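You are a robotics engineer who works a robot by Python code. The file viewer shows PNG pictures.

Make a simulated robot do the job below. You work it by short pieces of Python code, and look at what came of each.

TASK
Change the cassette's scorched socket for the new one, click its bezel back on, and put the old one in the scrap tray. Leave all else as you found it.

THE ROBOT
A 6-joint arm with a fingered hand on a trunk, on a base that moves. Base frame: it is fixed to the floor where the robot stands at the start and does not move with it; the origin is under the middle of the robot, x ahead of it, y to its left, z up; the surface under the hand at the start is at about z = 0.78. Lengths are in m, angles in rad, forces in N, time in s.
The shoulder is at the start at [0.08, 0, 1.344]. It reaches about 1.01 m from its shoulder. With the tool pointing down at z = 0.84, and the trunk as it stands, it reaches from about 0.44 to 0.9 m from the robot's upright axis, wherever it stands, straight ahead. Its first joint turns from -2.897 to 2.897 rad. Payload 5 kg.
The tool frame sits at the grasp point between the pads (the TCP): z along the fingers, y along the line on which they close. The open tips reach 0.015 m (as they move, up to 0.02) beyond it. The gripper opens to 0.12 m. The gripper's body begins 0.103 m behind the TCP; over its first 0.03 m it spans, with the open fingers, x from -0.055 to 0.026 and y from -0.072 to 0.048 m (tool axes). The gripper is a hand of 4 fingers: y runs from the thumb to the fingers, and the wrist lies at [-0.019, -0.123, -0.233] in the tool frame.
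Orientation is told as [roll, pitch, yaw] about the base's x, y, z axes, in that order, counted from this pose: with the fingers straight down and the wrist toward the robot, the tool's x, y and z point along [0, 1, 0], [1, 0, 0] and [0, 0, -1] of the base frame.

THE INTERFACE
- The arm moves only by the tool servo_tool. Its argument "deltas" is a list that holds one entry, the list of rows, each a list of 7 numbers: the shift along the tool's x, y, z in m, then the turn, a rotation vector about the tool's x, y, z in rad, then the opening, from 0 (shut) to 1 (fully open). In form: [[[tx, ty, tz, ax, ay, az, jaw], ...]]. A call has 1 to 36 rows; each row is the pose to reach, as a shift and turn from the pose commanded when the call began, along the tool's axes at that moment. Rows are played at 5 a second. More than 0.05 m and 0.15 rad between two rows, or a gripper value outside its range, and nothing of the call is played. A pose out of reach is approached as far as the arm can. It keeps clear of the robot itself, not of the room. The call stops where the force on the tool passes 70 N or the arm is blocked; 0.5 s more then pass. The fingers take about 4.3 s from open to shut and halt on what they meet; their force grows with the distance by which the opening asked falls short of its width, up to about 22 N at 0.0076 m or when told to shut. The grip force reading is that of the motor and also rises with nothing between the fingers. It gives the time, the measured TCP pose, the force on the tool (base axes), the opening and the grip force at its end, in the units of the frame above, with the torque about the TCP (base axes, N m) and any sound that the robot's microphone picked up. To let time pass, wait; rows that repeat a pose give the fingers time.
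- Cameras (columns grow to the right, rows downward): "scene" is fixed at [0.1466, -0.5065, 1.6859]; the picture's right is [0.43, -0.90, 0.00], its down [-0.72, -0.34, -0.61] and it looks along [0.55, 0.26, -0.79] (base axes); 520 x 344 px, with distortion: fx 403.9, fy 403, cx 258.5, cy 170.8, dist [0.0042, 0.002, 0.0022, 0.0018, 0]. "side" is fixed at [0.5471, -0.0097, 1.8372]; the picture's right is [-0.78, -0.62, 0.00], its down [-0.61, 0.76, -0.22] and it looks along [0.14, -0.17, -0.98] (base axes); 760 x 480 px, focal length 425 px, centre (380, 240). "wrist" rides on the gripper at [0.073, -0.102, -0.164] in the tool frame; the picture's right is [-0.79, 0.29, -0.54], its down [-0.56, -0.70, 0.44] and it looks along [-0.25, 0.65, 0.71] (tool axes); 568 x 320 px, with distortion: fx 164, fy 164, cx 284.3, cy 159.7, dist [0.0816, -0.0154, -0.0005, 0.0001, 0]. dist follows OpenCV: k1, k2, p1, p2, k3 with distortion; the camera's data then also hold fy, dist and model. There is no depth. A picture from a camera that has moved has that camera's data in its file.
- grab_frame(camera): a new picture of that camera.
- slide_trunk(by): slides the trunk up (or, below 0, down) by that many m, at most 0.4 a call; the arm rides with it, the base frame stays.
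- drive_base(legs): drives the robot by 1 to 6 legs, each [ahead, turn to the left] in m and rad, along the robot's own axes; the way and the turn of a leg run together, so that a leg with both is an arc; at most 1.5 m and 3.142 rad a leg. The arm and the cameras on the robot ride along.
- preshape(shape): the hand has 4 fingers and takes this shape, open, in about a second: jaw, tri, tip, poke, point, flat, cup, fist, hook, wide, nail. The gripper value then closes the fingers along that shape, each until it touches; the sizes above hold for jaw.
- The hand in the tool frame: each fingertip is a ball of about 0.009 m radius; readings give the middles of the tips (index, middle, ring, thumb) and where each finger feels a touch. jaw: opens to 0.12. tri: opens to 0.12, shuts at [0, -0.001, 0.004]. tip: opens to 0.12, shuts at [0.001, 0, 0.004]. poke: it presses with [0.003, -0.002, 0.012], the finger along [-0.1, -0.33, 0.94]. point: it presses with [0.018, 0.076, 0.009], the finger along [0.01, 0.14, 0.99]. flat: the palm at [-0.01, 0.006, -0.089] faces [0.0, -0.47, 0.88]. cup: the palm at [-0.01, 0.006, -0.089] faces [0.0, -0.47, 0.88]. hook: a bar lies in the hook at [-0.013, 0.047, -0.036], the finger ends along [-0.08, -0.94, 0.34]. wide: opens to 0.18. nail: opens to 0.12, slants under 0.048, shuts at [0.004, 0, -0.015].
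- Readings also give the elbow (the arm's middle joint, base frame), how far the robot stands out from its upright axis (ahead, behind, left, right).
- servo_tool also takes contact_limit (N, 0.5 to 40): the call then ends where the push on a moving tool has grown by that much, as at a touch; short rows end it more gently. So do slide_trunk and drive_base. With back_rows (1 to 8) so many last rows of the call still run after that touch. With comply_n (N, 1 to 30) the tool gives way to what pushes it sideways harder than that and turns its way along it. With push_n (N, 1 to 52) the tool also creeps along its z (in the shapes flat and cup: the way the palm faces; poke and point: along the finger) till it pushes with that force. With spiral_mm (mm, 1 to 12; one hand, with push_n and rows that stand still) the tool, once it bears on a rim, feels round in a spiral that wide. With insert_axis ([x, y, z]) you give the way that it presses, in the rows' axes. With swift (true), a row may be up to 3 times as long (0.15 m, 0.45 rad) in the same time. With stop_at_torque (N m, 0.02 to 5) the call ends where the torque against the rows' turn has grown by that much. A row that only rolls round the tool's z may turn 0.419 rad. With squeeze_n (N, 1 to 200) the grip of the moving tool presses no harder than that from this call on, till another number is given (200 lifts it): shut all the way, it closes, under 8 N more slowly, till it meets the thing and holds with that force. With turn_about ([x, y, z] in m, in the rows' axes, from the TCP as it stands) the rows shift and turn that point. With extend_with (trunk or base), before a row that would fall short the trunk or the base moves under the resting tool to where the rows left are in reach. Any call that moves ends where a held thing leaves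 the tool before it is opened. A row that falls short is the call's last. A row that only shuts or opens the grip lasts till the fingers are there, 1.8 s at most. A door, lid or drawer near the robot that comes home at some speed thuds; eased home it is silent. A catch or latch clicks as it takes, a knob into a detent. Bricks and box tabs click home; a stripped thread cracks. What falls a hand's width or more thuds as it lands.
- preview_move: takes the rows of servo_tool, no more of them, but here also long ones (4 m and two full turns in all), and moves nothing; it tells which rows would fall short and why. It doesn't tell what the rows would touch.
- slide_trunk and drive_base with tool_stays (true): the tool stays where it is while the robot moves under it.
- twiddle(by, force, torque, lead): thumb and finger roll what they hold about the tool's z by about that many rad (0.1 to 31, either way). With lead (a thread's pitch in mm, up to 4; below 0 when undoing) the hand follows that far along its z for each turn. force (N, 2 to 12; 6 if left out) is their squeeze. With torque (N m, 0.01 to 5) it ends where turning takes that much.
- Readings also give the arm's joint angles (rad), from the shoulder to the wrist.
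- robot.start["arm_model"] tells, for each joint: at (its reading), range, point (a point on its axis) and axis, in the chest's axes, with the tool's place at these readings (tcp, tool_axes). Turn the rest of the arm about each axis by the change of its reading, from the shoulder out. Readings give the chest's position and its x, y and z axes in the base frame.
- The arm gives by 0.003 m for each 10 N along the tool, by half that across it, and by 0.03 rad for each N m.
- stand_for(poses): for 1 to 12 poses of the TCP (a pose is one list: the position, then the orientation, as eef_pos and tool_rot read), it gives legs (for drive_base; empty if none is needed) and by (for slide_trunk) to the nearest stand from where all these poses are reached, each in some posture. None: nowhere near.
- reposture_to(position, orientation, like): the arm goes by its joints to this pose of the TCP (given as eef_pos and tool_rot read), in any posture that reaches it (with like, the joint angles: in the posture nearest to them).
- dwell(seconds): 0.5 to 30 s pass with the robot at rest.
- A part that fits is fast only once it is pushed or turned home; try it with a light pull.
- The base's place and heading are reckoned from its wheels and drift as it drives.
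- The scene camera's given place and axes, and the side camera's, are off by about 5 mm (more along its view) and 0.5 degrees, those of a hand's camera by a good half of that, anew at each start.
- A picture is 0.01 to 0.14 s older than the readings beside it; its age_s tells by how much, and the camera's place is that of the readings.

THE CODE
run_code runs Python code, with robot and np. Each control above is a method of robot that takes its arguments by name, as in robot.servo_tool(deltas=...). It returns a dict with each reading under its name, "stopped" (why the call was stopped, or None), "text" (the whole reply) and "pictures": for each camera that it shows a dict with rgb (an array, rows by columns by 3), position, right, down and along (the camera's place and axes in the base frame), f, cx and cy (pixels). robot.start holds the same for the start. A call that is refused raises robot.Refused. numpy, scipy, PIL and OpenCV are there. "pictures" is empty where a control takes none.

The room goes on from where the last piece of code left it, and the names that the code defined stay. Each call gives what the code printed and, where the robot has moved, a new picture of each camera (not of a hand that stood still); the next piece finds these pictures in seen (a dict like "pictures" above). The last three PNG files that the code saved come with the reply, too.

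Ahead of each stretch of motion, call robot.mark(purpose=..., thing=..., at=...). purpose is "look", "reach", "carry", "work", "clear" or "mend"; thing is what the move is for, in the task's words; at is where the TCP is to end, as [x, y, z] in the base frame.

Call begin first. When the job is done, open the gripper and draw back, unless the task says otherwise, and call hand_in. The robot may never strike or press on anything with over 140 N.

Request:
begin()

```text
The code runs in /workdir/runs/start0.
time_s: 0.0
eef_pos: [0.7136, 0.048, 0.9522]
tool_rot: [-0.001, -0.002, 0.0]
force: [0.0, -0.2, 0.1]
torque: [-0.01, -0.03, 0.0]
opening: 0.1197
finger_force: 0.0
shape: jaw
fingertips: [[0.0074, 0.0683, 0.0035], [-0.0141, 0.0695, 0.005], [-0.036, 0.0686, -0.0003], [0.0001, -0.0687, 0.0022]]
joint angles: [-0.056, 0.48, 0.0, 1.772, -0.033, -1.607, 0.044]
elbow: [0.3017, 0.0123, 1.0028]
trunk travel left (down, up): [-0.624, 0.216]
robot x, y, heading: [-0.0004, -0.0029, -0.001]
stands out: [0.805, 0.296, 0.338, 0.338]
chest position: [0.0002, -0.0013, 1.3439]
chest axes: [[1.0, 0.0, -0.0001], [0.0, 1.0, 0.0], [0.0001, 0.0, 1.0]]
at 0 s; pictures: scene, wrist, side
```

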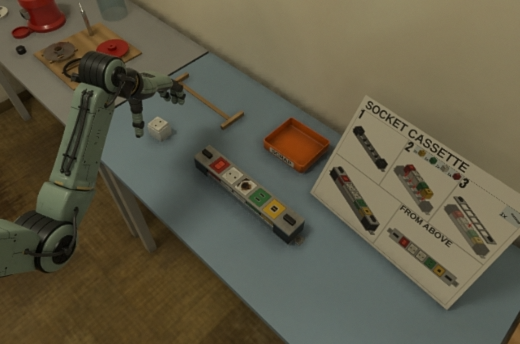

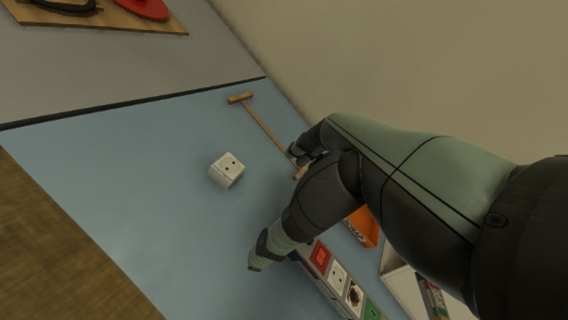

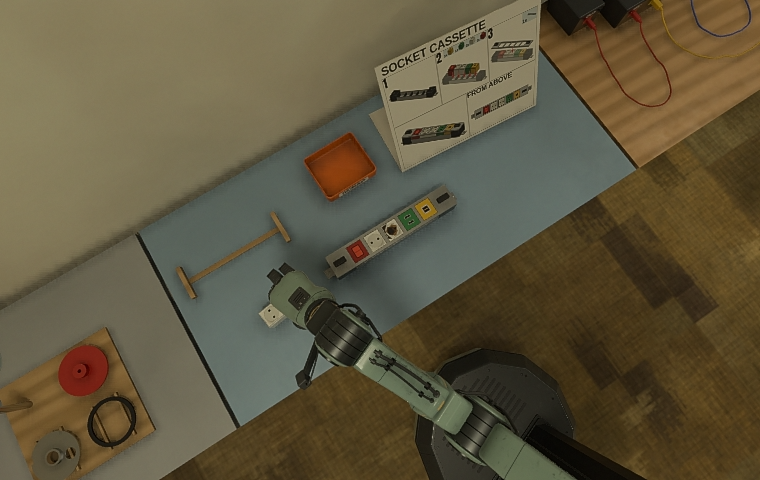

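```python
from PIL import Image
import cv2
print(robot.start.keys())
P=robot.start['pictures']
for k,v in P.items():
    print(k,{a:(b if a!='rgb' else b.shape) for a,b in v.items()})
def crop(pic,box,s,name):
    im=Image.fromarray(pic['rgb']).crop(box)
    im=im.resize((int(im.width*s),int(im.height*s)),Image.LANCZOS); im.save(name)
crop(P['scene'],(300,85,520,315),5,'a.png')
crop(P['side'],(360,0,560,180),6,'b.png')
crop(P['side'],(310,170,470,290),8,'c.png')
print(robot.start['arm_model'])
```

```text
dict_keys(['stopped', 'text', 'time_s', 'eef_pos', 'tool_rot', 'force', 'torque', 'opening', 'finger_force', 'shape', 'fingertips', 'joint angles', 'elbow', 'trunk travel left (down, up)', 'robot x, y, heading', 'stands out', 'chest position', 'chest axes', 'pictures', 'arm_model'])
scene {'position': array([ 0.1466, -0.5065,  1.6859]), 'right': array([ 0.4285, -0.9036,  0.    ]), 'down': array([-0.7179, -0.3404, -0.6072]), 'along': array([ 0.5487,  0.2602, -0.7945]), 'f': 403.9, 'cx': 258.5, 'cy': 170.8, 'fy': 403.0, 'dist': array([0.0042, 0.002 , 0.0022, 0.0018, 0.    ]), 'model': 'radial', 'age_s': 0.091, 'rgb': (344, 520, 3)}
wrist {'position': array([0.6108, 0.1207, 1.1166]), 'right': array([ 0.2892, -0.7882,  0.5432]), 'down': array([-0.7001, -0.5612, -0.4415]), 'along': array([ 0.6529, -0.2525, -0.7141]), 'f': 164.0, 'cx': 284.3, 'cy': 159.7, 'fy': 164.0, 'dist': array([ 0.0816, -0.0154, -0.0005,  0.0001,  0.    ]), 'model': 'radial', 'age_s': 0.107, 'rgb': (320, 568, 3)}
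side {'position': array([ 0.5471, -0.0097,  1.8372]), 'right': array([-0.7834, -0.6215,  0.    ]), 'down': array([-0.6062,  0.7642, -0.22  ]), 'along': array([ 0.1367, -0.1724, -0.9755]), 'f': 425.2, 'cx': 380.0, 'cy': 240.0, 'age_s': 0.093, 'rgb': (480, 760, 3)}
{'at': [-0.05603, 0.48031, 0.0, 1.77186, -0.03368, -1.60727, 0.04363], 'range': [[-2.86234, 2.86234], [-1.15192, 2.16421], [0.0, 0.0], [0.03491, 2.56563], [-2.86234, 2.86234], [-2.00713, 2.00713], [-3.00197, 3.00197]], 'point': [[0.0799, 0.0, 0.1051], [0.0799, 0.0, 0.0001], [0.1362, 0.0031, -0.1082], [0.302, 0.0124, -0.3431], [0.4107, 0.0185, -0.3046], [0.5899, 0.0286, -0.159], [0.632, 0.0286, -0.2149]], 'axis': [[0.0001, 0.0, -1.0], [0.056, -0.9984, 0.0], [0.0, 0.0, 0.0], [0.056, -0.9984, 0.0], [0.7754, 0.0435, 0.6299], [0.0347, -0.9991, 0.0262], [0.6019, 0.0, -0.7986]], 'slides': [False, False, False, False, False, False, False], 'tcp': [0.7128, 0.048, -0.392], 'tool_axes': [[0.0, 1.0, 0.0], [1.0, 0.0, 0.0], [0.0, 0.0, -1.0]]}
at 0 s; pictures: a.png, b.png, c.png
```

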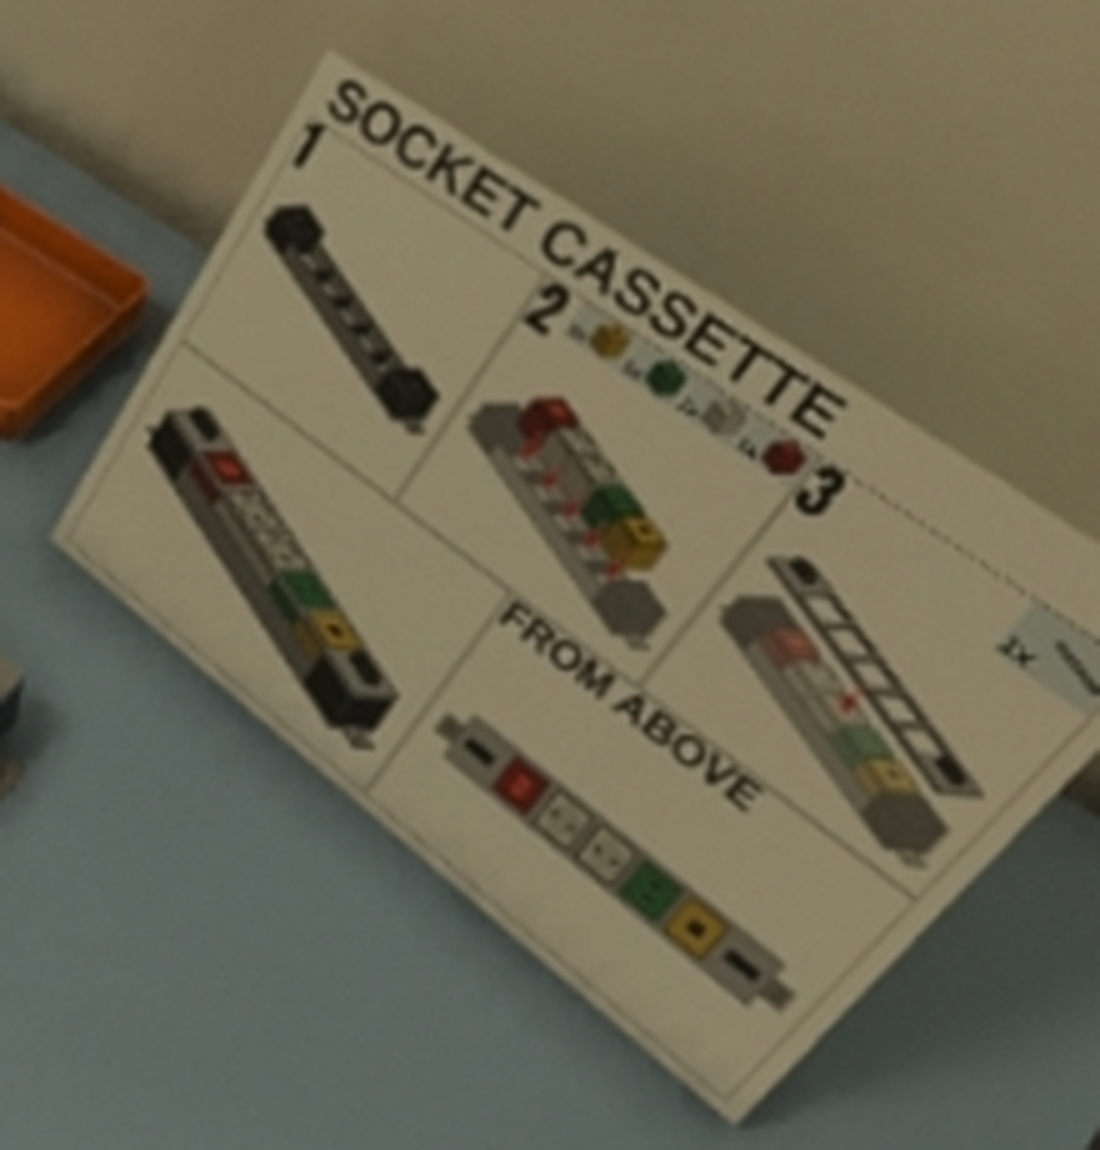

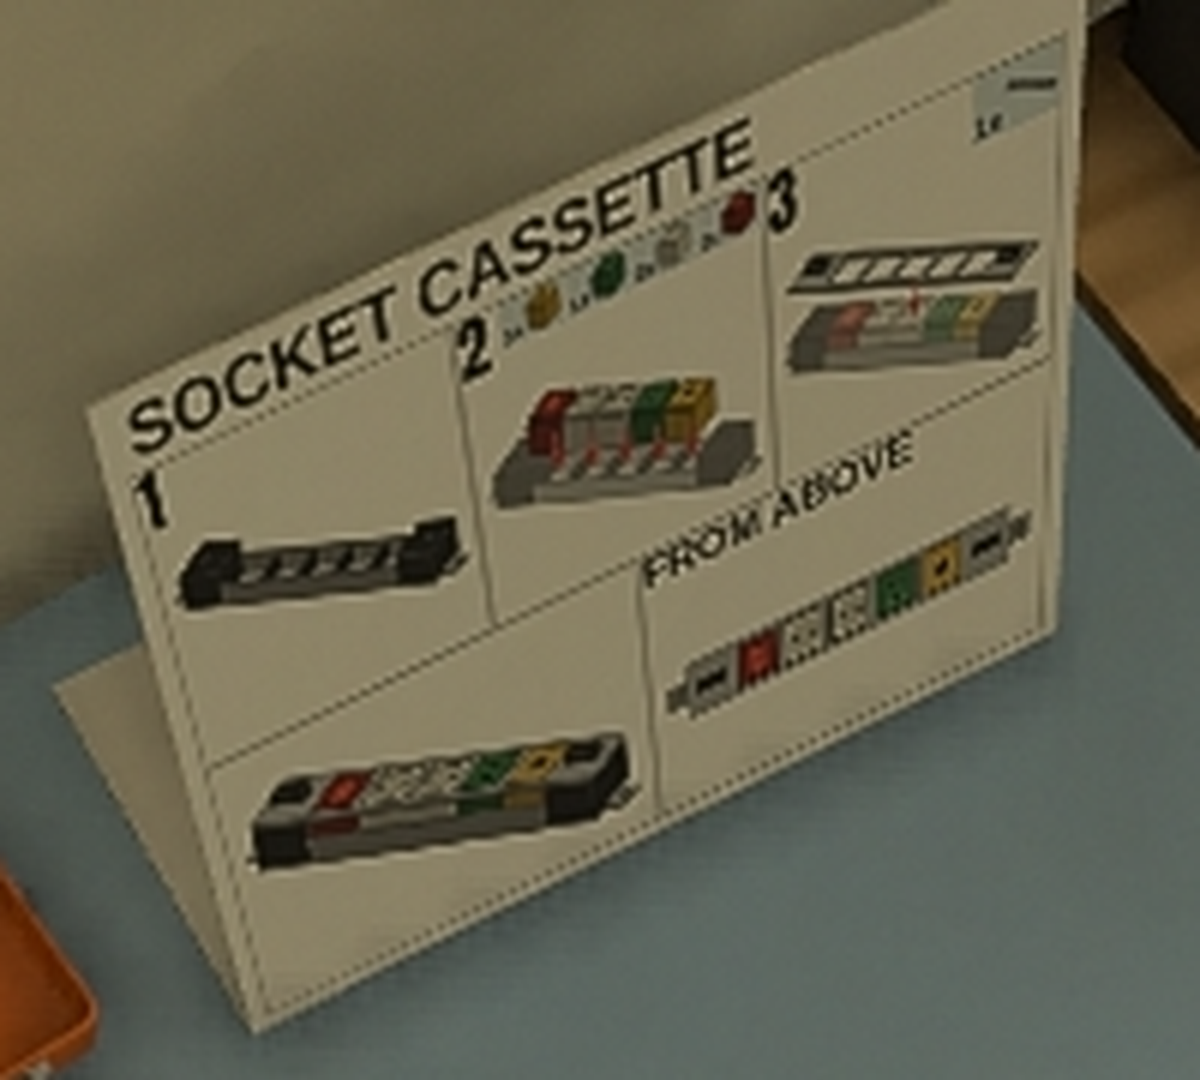

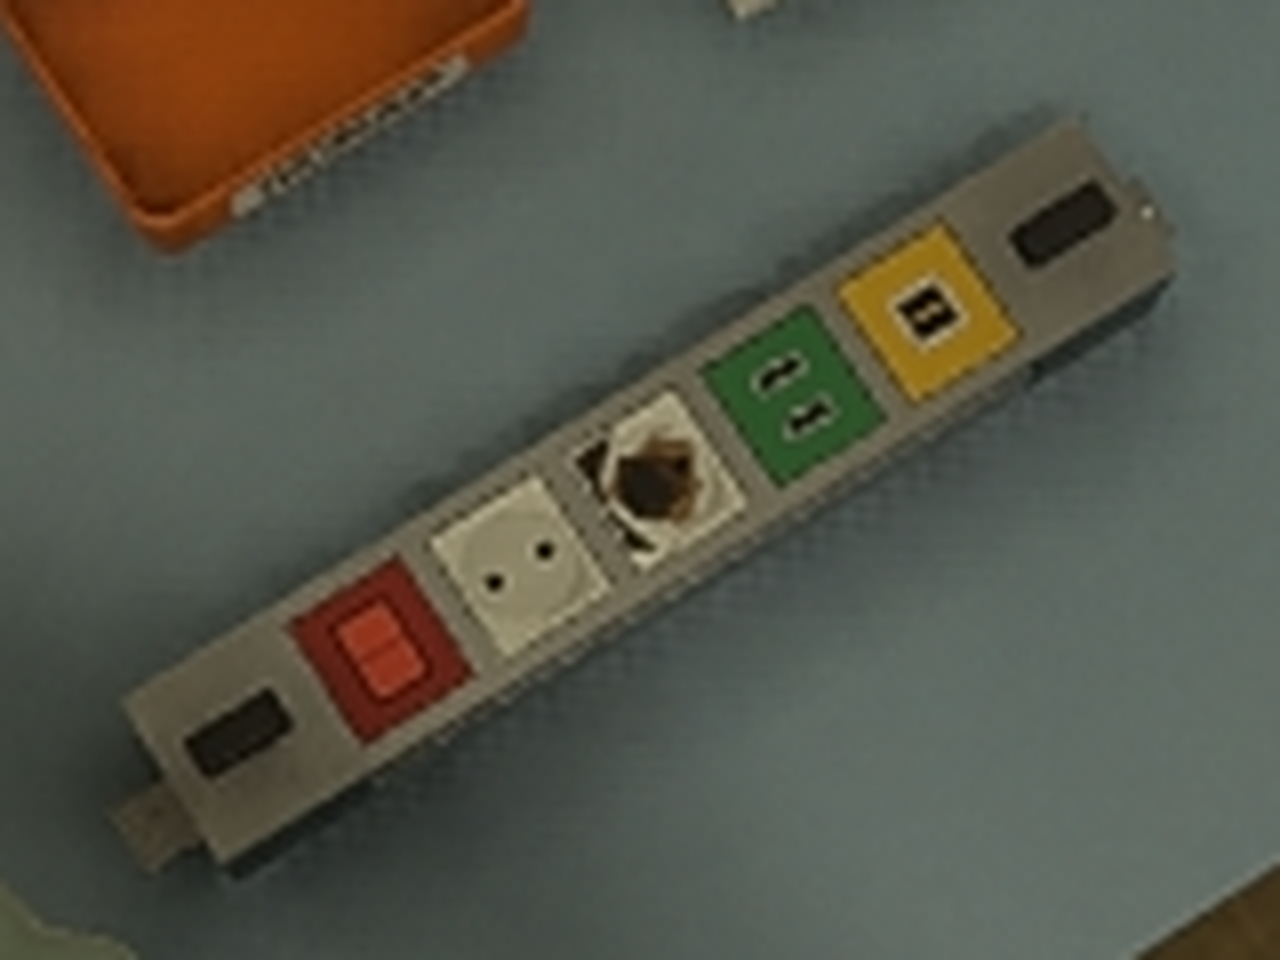

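```python
def avg(cam,n=12):
    fr=[robot.grab_frame(camera=cam) for i in range(n)]
    ps=[f['pictures'][cam] for f in fr]
    p=dict(ps[-1]); p['rgb']=np.clip(np.mean([q['rgb'].astype(float) for q in ps],0)+.5,0,255).astype(np.uint8)
    return p
A={c:avg(c) for c in ['scene','side','wrist']}
def crop(pic,box,s,name,g=1.5):
    a=np.clip(pic['rgb'].astype(float)*g,0,255).astype(np.uint8)
    im=Image.fromarray(a).crop(box)
    im=im.resize((int(im.width*s),int(im.height*s)),Image.BICUBIC); im.save(name)
crop(A['scene'],(185,135,315,255),9,'a.png',1.9)
crop(A['scene'],(120,60,260,160),8,'b.png')
crop(A['wrist'],(190,80,450,320),5,'c.png')
print(robot.grab_frame(camera='side')['text'])
```

```text
taken
at 0 s; pictures: a.png, b.png, c.png
```

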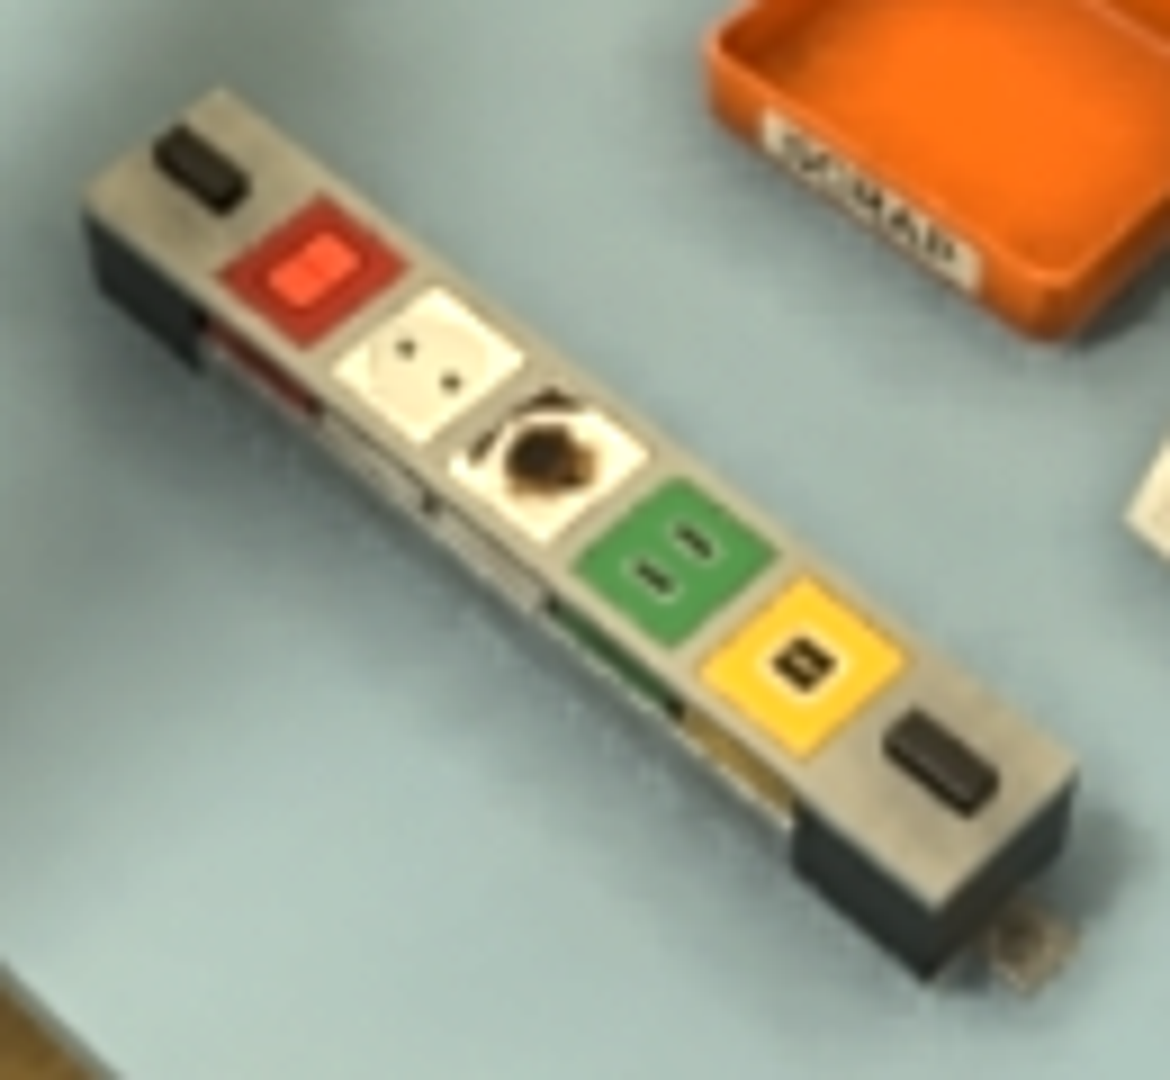

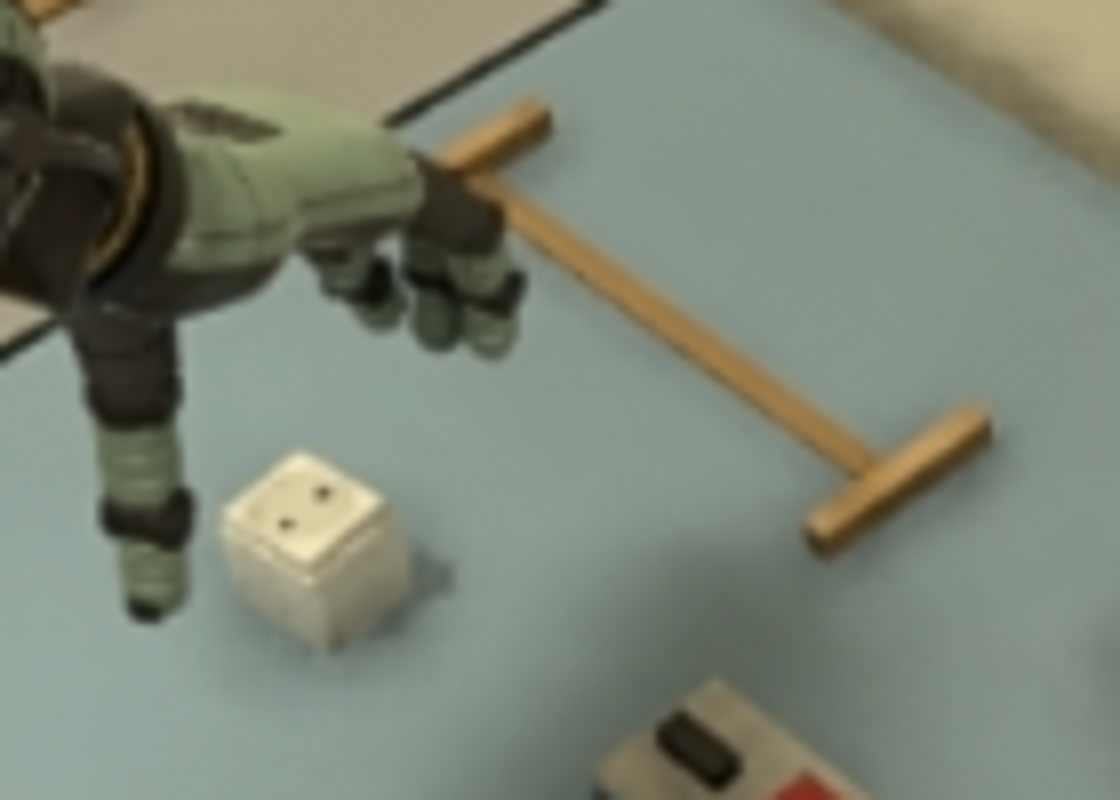

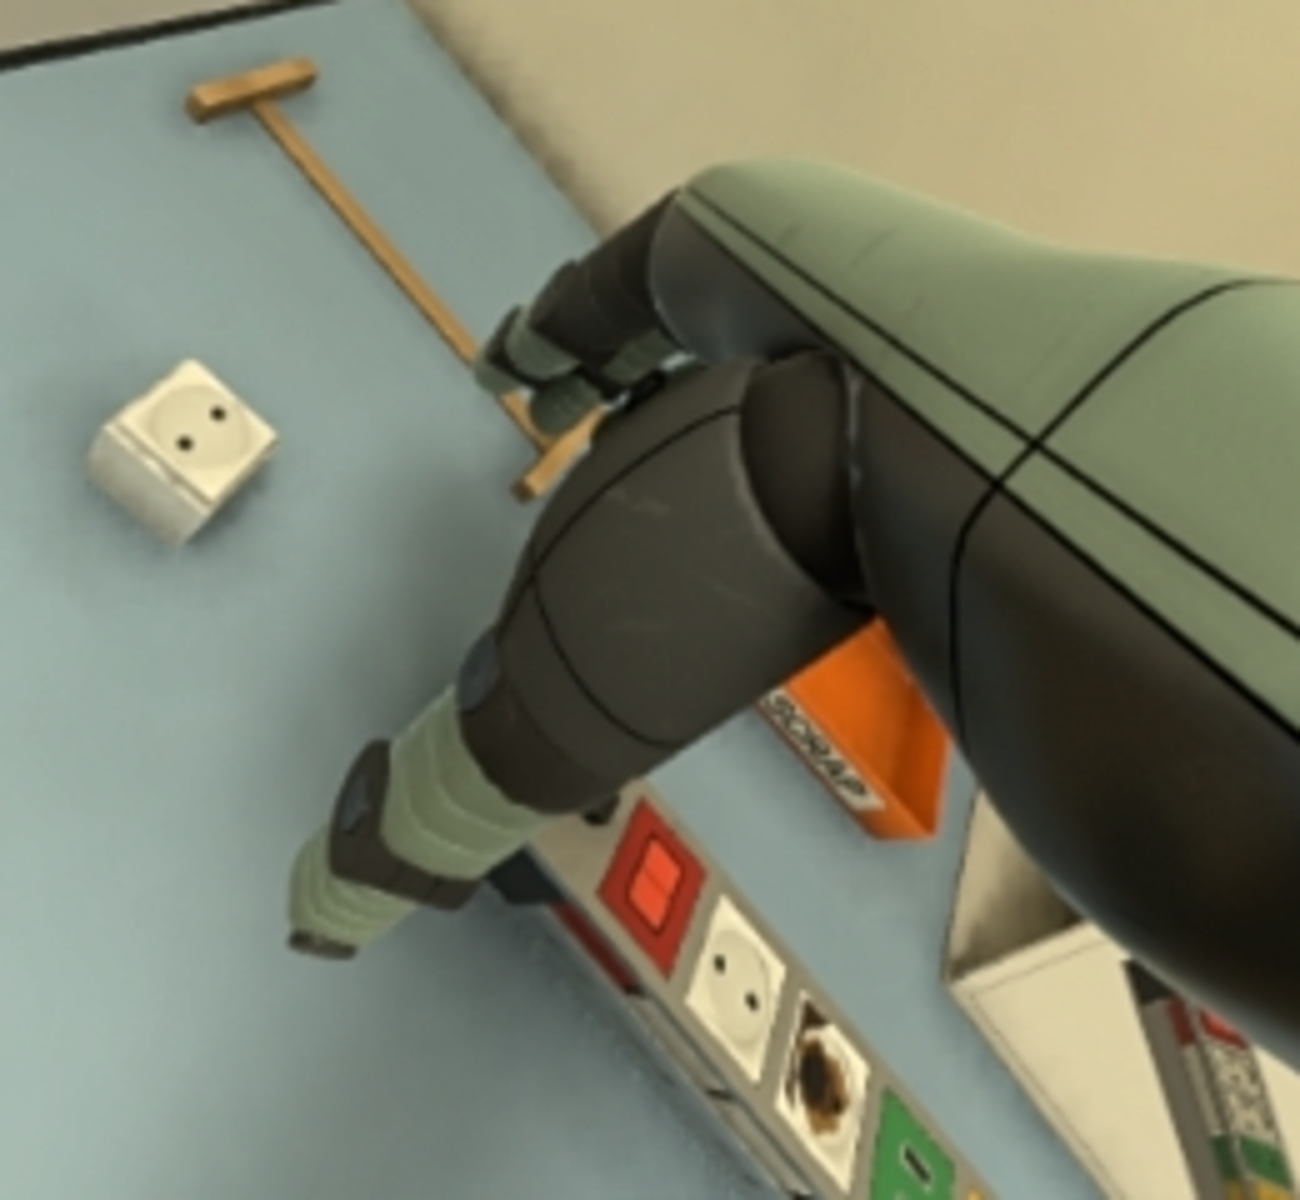

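```python
from scipy.spatial.transform import Rotation as Rot
from scipy.optimize import least_squares
np.set_printoptions(precision=4,suppress=True)
def KD(p):
    K=np.array([[p['f'],0,p['cx']],[0,p.get('fy',p['f']),p['cy']],[0,0,1.]])
    return K,np.array(p.get('dist',np.zeros(5)),float)
def RC(p): return np.array([p['right'],p['down'],p['along']],float)
def ray(p,uv):
    K,D=KD(p)
    n=cv2.undistortPointsIter(np.array([[uv]],float),K,D,None,None,(3,50,1e-9))[0,0]
    d=RC(p).T@np.array([n[0],n[1],1]); return np.array(p['position'],float),d/np.linalg.norm(d)
def proj(p,X):
    K,D=KD(p); X=np.atleast_2d(X)
    c=(X-p['position'])@RC(p).T
    return cv2.projectPoints(c,np.zeros(3),np.zeros(3),K,D)[0][:,0]
def onz(p,uv,z):
    o,d=ray(p,uv); return o+d*(z-o[2])/d[2]
def tri(obs):
    M=np.zeros((3,3));b=np.zeros(3);rs=[ray(p,uv) for p,uv in obs]
    for o,d in rs:
        Q=np.eye(3)-np.outer(d,d);M+=Q;b+=Q@o
    X=np.linalg.solve(M,b)
    return X,[round(1000*np.linalg.norm(np.cross(X-o,d)),1) for o,d in rs]
def un(box,s,xy): return (box[0]+xy[0]/s-.5,box[1]+xy[1]/s-.5)
sc=lambda x,y:(A['scene'],un((185,135),9,(x,y)))
sd=lambda x,y:(A['side'],un((310,170),8,(x,y)))
wr=lambda x,y:(A['wrist'],un((190,80),5,(x,y)))
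pts={'c_far_left':[sc(222,85),sd(122,703)],'c_near_left':[sc(80,198),sd(222,865)],'c_far_right':[sc(1080,768),sd(1075,118)],'c_near_right':[sc(935,910),sd(1178,272)],
'red':[sc(313,270),sd(380,650),wr(652,882)],'h1':[sc(405,347),sd(494,581),wr(720,962)],'h2':[sc(451,382),sd(544,550),wr(752,1000)],'yel':[sc(804,664),sd(928,311)],
'tabL':[sc(200,163),sd(238,732)],'tabR':[sc(942,755),sd(1063,224)],'lugR':[sc(1030,942),sd(1147,212)]}
for k,v in pts.items(): print(k,*tri(v), tri(v[:2])[0])
crop(A['side'],(165,200,315,340),8,'a.png')
crop(A['side'],(295,125,385,210),10,'b.png')
crop(A['scene'],(255,110,345,180),10,'c.png')
```

```text
c_far_left [ 0.76   -0.0681  0.8412] [np.float64(4.2), np.float64(4.2)] [ 0.76   -0.0681  0.8412]
c_near_left [ 0.7063 -0.0492  0.8357] [np.float64(4.8), np.float64(4.8)] [ 0.7063 -0.0492  0.8357]
c_far_right [ 0.6491 -0.3946  0.8354] [np.float64(3.1), np.float64(3.1)] [ 0.6491 -0.3946  0.8354]
c_near_right [ 0.5946 -0.3755  0.8317] [np.float64(3.1), np.float64(3.1)] [ 0.5946 -0.3755  0.8317]
red [ 0.7132 -0.1266  0.8337] [np.float64(5.3), np.float64(5.4), np.float64(2.6)] [ 0.7099 -0.128   0.8391]
h1 [ 0.7    -0.1647  0.8332] [np.float64(5.4), np.float64(5.2), np.float64(2.9)] [ 0.6966 -0.1658  0.8384]
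h2 [ 0.6942 -0.1824  0.8329] [np.float64(4.9), np.float64(4.5), np.float64(2.5)] [ 0.6914 -0.1832  0.8372]
yel [ 0.6464 -0.3151  0.838 ] [np.float64(3.8), np.float64(3.8)] [ 0.6464 -0.3151  0.838 ]
tabL [ 0.7255 -0.0817  0.8484] [np.float64(5.0), np.float64(5.0)] [ 0.7255 -0.0817  0.8484]
tabR [ 0.6307 -0.3611  0.8456] [np.float64(2.8), np.float64(2.8)] [ 0.6307 -0.3611  0.8456]
lugR [ 0.6154 -0.3976  0.797 ] [np.float64(3.9), np.float64(3.9)] [ 0.6154 -0.3976  0.797 ]
at 0 s; pictures: a.png, b.png, c.png
```

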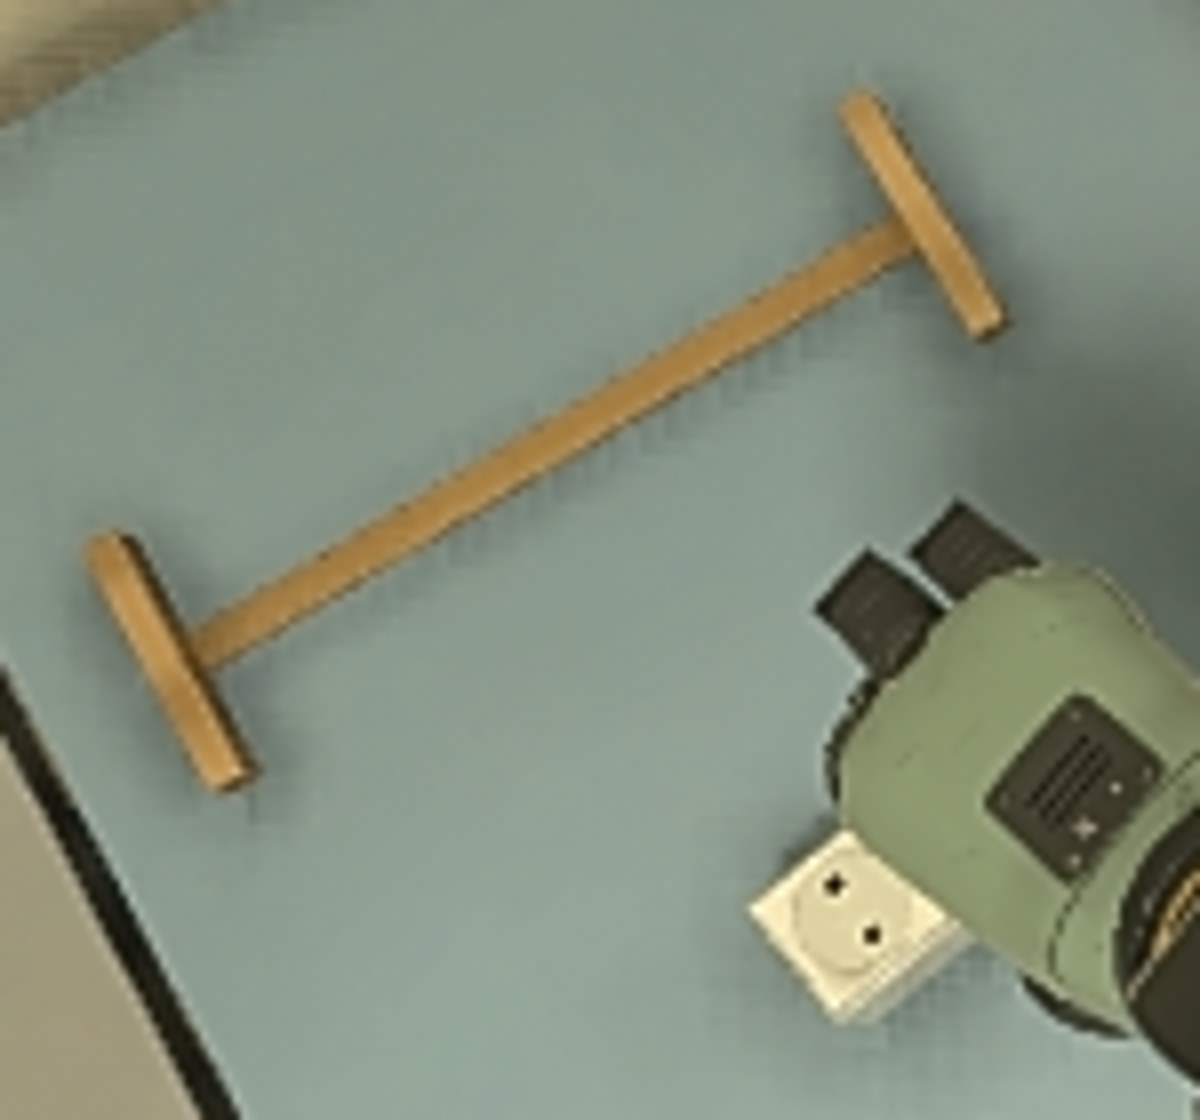

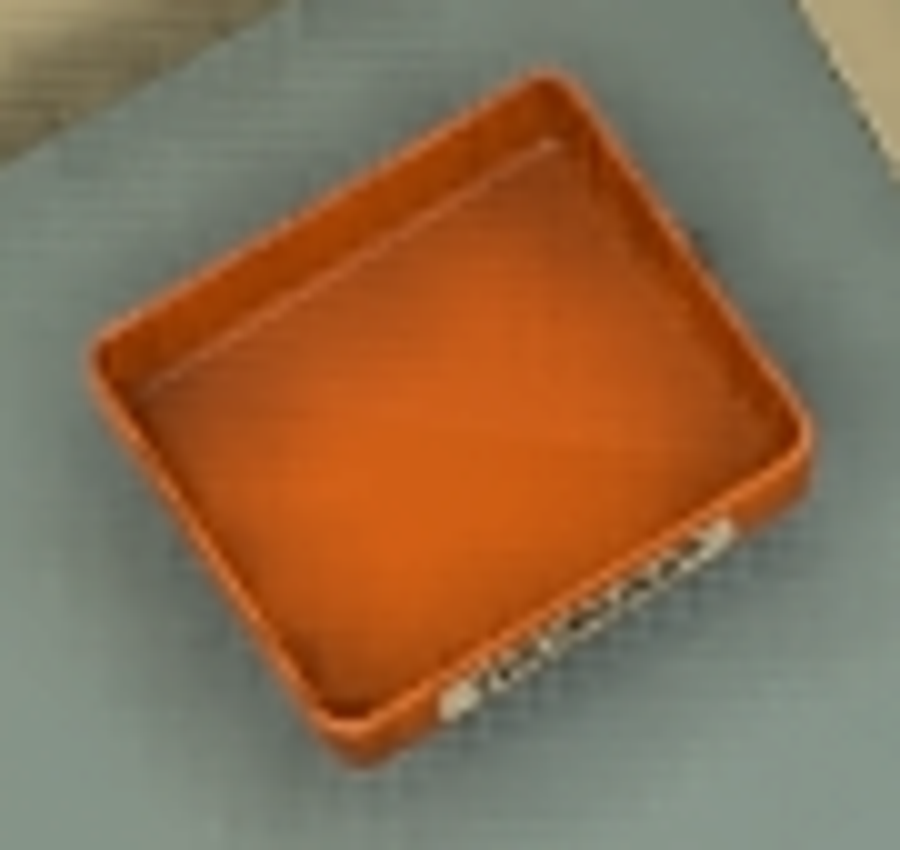

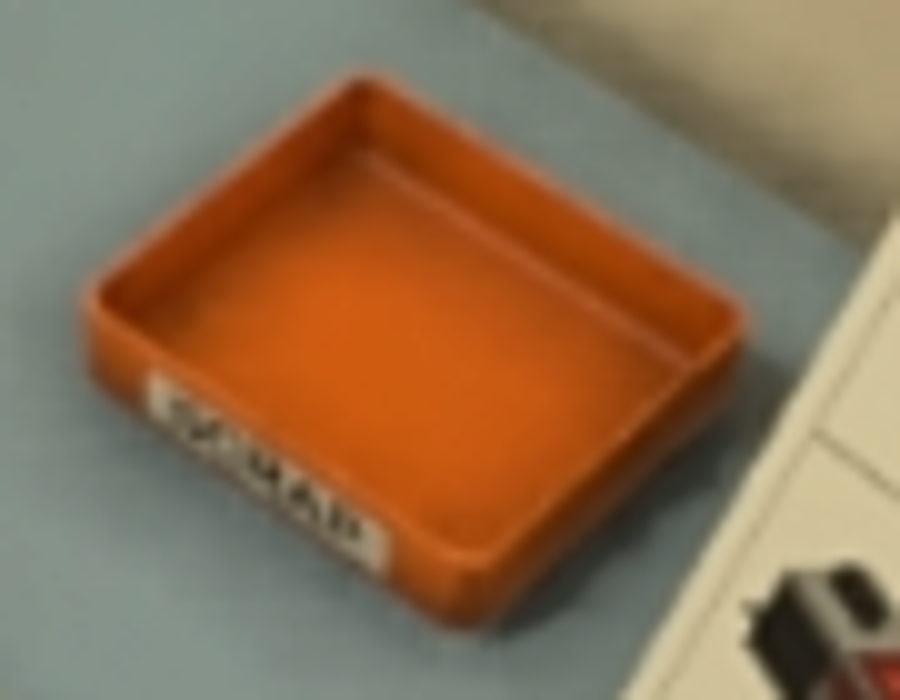

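```python
R0=np.array([[0,1,0],[1,0,0],[0,0,-1.]]).T
def Rof(rpy): return Rot.from_euler('xyz',rpy).as_matrix()@R0
S0=robot.start
A['wrist']['tp']=np.array(S0['eef_pos']);A['wrist']['tR']=Rof(S0['tool_rot'])
for c in A: A[c]['cam']=c
sc2=lambda x,y:(A['scene'],un((120,60),8,(x,y)))
sd2=lambda x,y:(A['side'],un((165,200),8,(x,y)))
sd3=lambda x,y:(A['side'],un((295,125),10,(x,y)))
sc3=lambda x,y:(A['scene'],un((255,110),10,(x,y)))
pts.update({'n1':[sc2(286,524),sd2(873,934),wr(184,443)],'n2':[sc2(323,492),sd2(834,884),wr(218,412)],
'rRn':[sc2(817,529),sd2(987,328),wr(520,484)],'rRf':[sc2(980,410),sd2(857,95)],'rLf':[sc2(538,102),sd2(101,540),wr(310,63)],'rLn':[sd2(227,783),wr(193,98)],
't_nl':[sc3(90,300),sd3(340,725)],'t_nr':[sc3(468,560),sd3(808,435)],'t_fr':[sc3(742,318),sd3(548,72)],'t_fl':[sc3(365,73),sd3(92,358)]})
def corr(p,x):
    # x: 6 numbers in camera axes
    q=dict(p); Rc=RC(p); U,_,Vt=np.linalg.svd(Rc); Rc=U@Vt
    q['position']=np.array(p['position'])+Rc.T@x[:3]
    Rn=Rot.from_rotvec(x[3:]).as_matrix()@Rc
    q['right'],q['down'],q['along']=Rn
    return q
CAMS=['scene','side','wrist']; CX={c:np.zeros(6) for c in CAMS}
def C(p): return corr(p,CX[p['cam']])
def ba(pts,extra=None,sig=0.35):
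    names=list(pts); X0=np.array([tri(pts[n])[0] for n in names])
    def f(v):
        cx={c:v[6*i:6*i+6] for i,c in enumerate(CAMS)}; X=v[18:].reshape(-1,3); r=[];cache={}
        for n,x in zip(names,X):
            for p,uv in pts[n]:
                if id(p) not in cache: cache[id(p)]=corr(p,cx[p['cam']])
                r+=list((proj(cache[id(p)],x)[0]-uv)/sig)
        for c in CAMS:
            k=.55 if c=='wrist' else 1
            r+=list(cx[c]/(k*np.array([.003,.003,.006,.006,.006,.006])))
        if extra: r+=list(extra(dict(zip(names,X)),cx))
        return np.array(r)
    s=least_squares(f,np.r_[np.zeros(18),X0.ravel()],x_scale=.01,loss='soft_l1',f_scale=2)
    for i,c in enumerate(CAMS): CX[c]=s.x[6*i:6*i+6]; print(c,CX[c])
    print('cost',s.cost,len(s.fun))
    return dict(zip(names,s.x[18:].reshape(-1,3)))
def ex(X,cx):
    z=[X[k][2] for k in ['c_far_left','c_near_left','c_far_right','c_near_right']]
    z2=[X[k][2] for k in ['rRn','rRf','rLf','rLn']]
    return np.r_[(np.array(z)-np.mean(z))/.001,(np.array(z2)-np.mean(z2))/.001]
X=ba(pts,ex)
for k,v in X.items(): print(k,v,[float(a) for a in tri([(C(p),uv) for p,uv in pts[k]])[1]])
```

```text
scene [-0.0003 -0.003   0.0036  0.0002 -0.0044 -0.0034]
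side [ 0.0009 -0.0003 -0.0083  0.0043  0.0052  0.0036]
wrist [-0.0004  0.0009  0.0014  0.0017 -0.0009  0.0009]
cost 20.364536541081996 124
c_far_left [ 0.7675 -0.064   0.8308] [0.8, 0.8]
c_near_left [ 0.7117 -0.0456  0.83  ] [0.4, 0.4]
c_far_right [ 0.6535 -0.3939  0.8303] [0.1, 0.1]
c_near_right [ 0.5978 -0.3742  0.8297] [0.2, 0.2]
red [ 0.7149 -0.1254  0.8334] [0.0, 0.5, 0.5]
h1 [ 0.7019 -0.1635  0.833 ] [0.4, 0.3, 0.2]
h2 [ 0.6959 -0.1811  0.8329] [0.3, 0.5, 0.3]
yel [ 0.6507 -0.3138  0.8334] [0.2, 0.2]
tabL [ 0.7314 -0.0784  0.8418] [0.1, 0.1]
tabR [ 0.6348 -0.3601  0.8415] [0.5, 0.5]
lugR [ 0.6195 -0.3967  0.7924] [0.6, 0.6]
n1 [0.7705 0.1183 0.8273] [0.5, 0.4, 0.6]
n2 [0.7892 0.1146 0.8281] [0.4, 0.4, 0.5]
rRn [ 0.8768 -0.0403  0.7929] [1.7, 1.6, 1.3]
rRf [ 0.9591 -0.0715  0.7947] [0.4, 0.4]
rLf [1.0475 0.1838 0.7947] [0.1, 0.4, 0.3]
rLn [0.9636 0.2133 0.7938] [0.0, 0.0]
t_nl [ 0.8628 -0.1892  0.8153] [0.7, 0.7]
t_nr [ 0.8182 -0.3233  0.8179] [0.9, 0.9]
t_fr [ 0.9366 -0.3611  0.8144] [0.5, 0.5]
t_fl [ 0.9774 -0.2257  0.8178] [1.0, 1.0]
at 0 s; pictures: none, as the robot has not moved
```

```python
YAW=-0.333
cur={'p':np.array(S0['eef_pos']),'R':Rof(S0['tool_rot'])}
def row(p,R,j,base=None):
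    b=base or cur
    return list(b['R'].T@(np.array(p)-b['p']))+list(Rot.from_matrix(b['R'].T@R).as_rotvec())+[float(j)]
poses=[[0.683,-0.219,0.83,0,0,YAW],[0.683,-0.219,0.92,0,0,YAW],[0.962,0.071,0.80,0,0,YAW],[0.962,0.071,0.88,0,0,YAW],[0.899,-0.275,0.82,0,0,YAW],[0.78,0.1165,0.815,0,0,1.38],[0.78,0.1165,0.90,0,0,1.38]]
print(robot.stand_for(poses=poses))
for q in poses+[[0.78,0.1165,0.815,0,0,-1.76]]:
    print(q,robot.preview_move(deltas=[[row(q[:3],Rof(q[3:]),1)]])['text'])
for uv in [(240,427),(637,168),(139,234)]: print(onz(C(A['side']),uv,0.78))
crop(A['wrist'],(200,145,255,195),18,'a.png',1.3)
crop(A['wrist'],(280,230,400,320),10,'b.png',1.8)
crop(A['scene'],(435,185,520,270),12,'c.png',1.6)
```

```text
{'stopped': None, 'text': 'legs: [[0.3, 0.0]]\nby: 0.0', 'legs': [[0.3, 0.0]], 'by': 0.0, 'pictures': {}}
[0.683, -0.219, 0.83, 0, 0, -0.333] every row is in reach
fingertips at the last pose, as now bent (base frame): [[0.749, -0.234, 0.826], [0.743, -0.255, 0.825], [0.736, -0.275, 0.83], [0.617, -0.196, 0.828]]
[0.683, -0.219, 0.92, 0, 0, -0.333] every row is in reach
fingertips at the last pose, as now bent (base frame): [[0.749, -0.234, 0.916], [0.743, -0.255, 0.915], [0.736, -0.276, 0.92], [0.617, -0.196, 0.918]]
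[0.962, 0.071, 0.8, 0, 0, -0.333] would fall short: row 1 (row 1: the arm is stretched; short by 0.072 m and 0.087 rad; no clear posture reaches the last pose from here; it does with the base 0.1 m ahead and 0.0 to the left and the trunk moved by -0.15; with extend_with the robot looks for a place from which the rows are in reach)
fingertips at the last pose, as now bent (base frame): [[1.028, 0.057, 0.795], [1.022, 0.035, 0.794], [1.014, 0.015, 0.799], [0.896, 0.094, 0.798]]
[0.962, 0.071, 0.88, 0, 0, -0.333] would fall short: row 1 (row 1: the arm is stretched; short by 0.044 m and 0.052 rad; no clear posture reaches the last pose from here; it does with the base 0.1 m ahead and 0.0 to the left and the trunk moved by -0.15; with extend_with the robot looks for a place from which the rows are in reach)
fingertips at the last pose, as now bent (base frame): [[1.028, 0.056, 0.875], [1.022, 0.035, 0.874], [1.015, 0.015, 0.879], [0.896, 0.094, 0.878]]
[0.899, -0.275, 0.82, 0, 0, -0.333] would fall short: row 1 (row 1: the arm is stretched; short by 0.057 m and 0.035 rad; the last pose is in reach with the trunk moved by -0.2 m; with extend_with the robot looks for a place from which the rows are in reach)
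fingertips at the last pose, as now bent (base frame): [[0.965, -0.29, 0.815], [0.959, -0.311, 0.814], [0.951, -0.331, 0.819], [0.833, -0.252, 0.818]]
[0.78, 0.1165, 0.815, 0, 0, 1.38] would fall short: row 1 (row 1: the arm is stretched; short by 0.003 m and 0.017 rad; the last pose is in reach with the trunk moved by -0.05 m; with extend_with the robot looks for a place from which the rows are in reach)
fingertips at the last pose, as now bent (base frame): [[0.784, 0.185, 0.811], [0.806, 0.182, 0.81], [0.827, 0.178, 0.815], [0.766, 0.049, 0.813]]
[0.78, 0.1165, 0.9, 0, 0, 1.38] every row is in reach
fingertips at the last pose, as now bent (base frame): [[0.784, 0.185, 0.896], [0.806, 0.182, 0.895], [0.828, 0.178, 0.9], [0.766, 0.049, 0.898]]
[0.78, 0.1165, 0.815, 0, 0, -1.76] would fall short: row 1 (row 1: the arm is stretched; short by 0.025 m and 0.262 rad; the last pose is in reach with the trunk moved by -0.2 m; with extend_with the robot looks for a place from which the rows are in reach)
fingertips at the last pose, as now bent (base frame): [[0.774, 0.048, 0.811], [0.752, 0.052, 0.81], [0.731, 0.056, 0.815], [0.792, 0.184, 0.813]]
[0.6719 0.3648 0.78  ]
[ 0.2851 -0.7696  0.78  ]
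[1.1919 0.186  0.78  ]
at 0 s; pictures: scene, wrist, side, a.png, b.png, c.png
```

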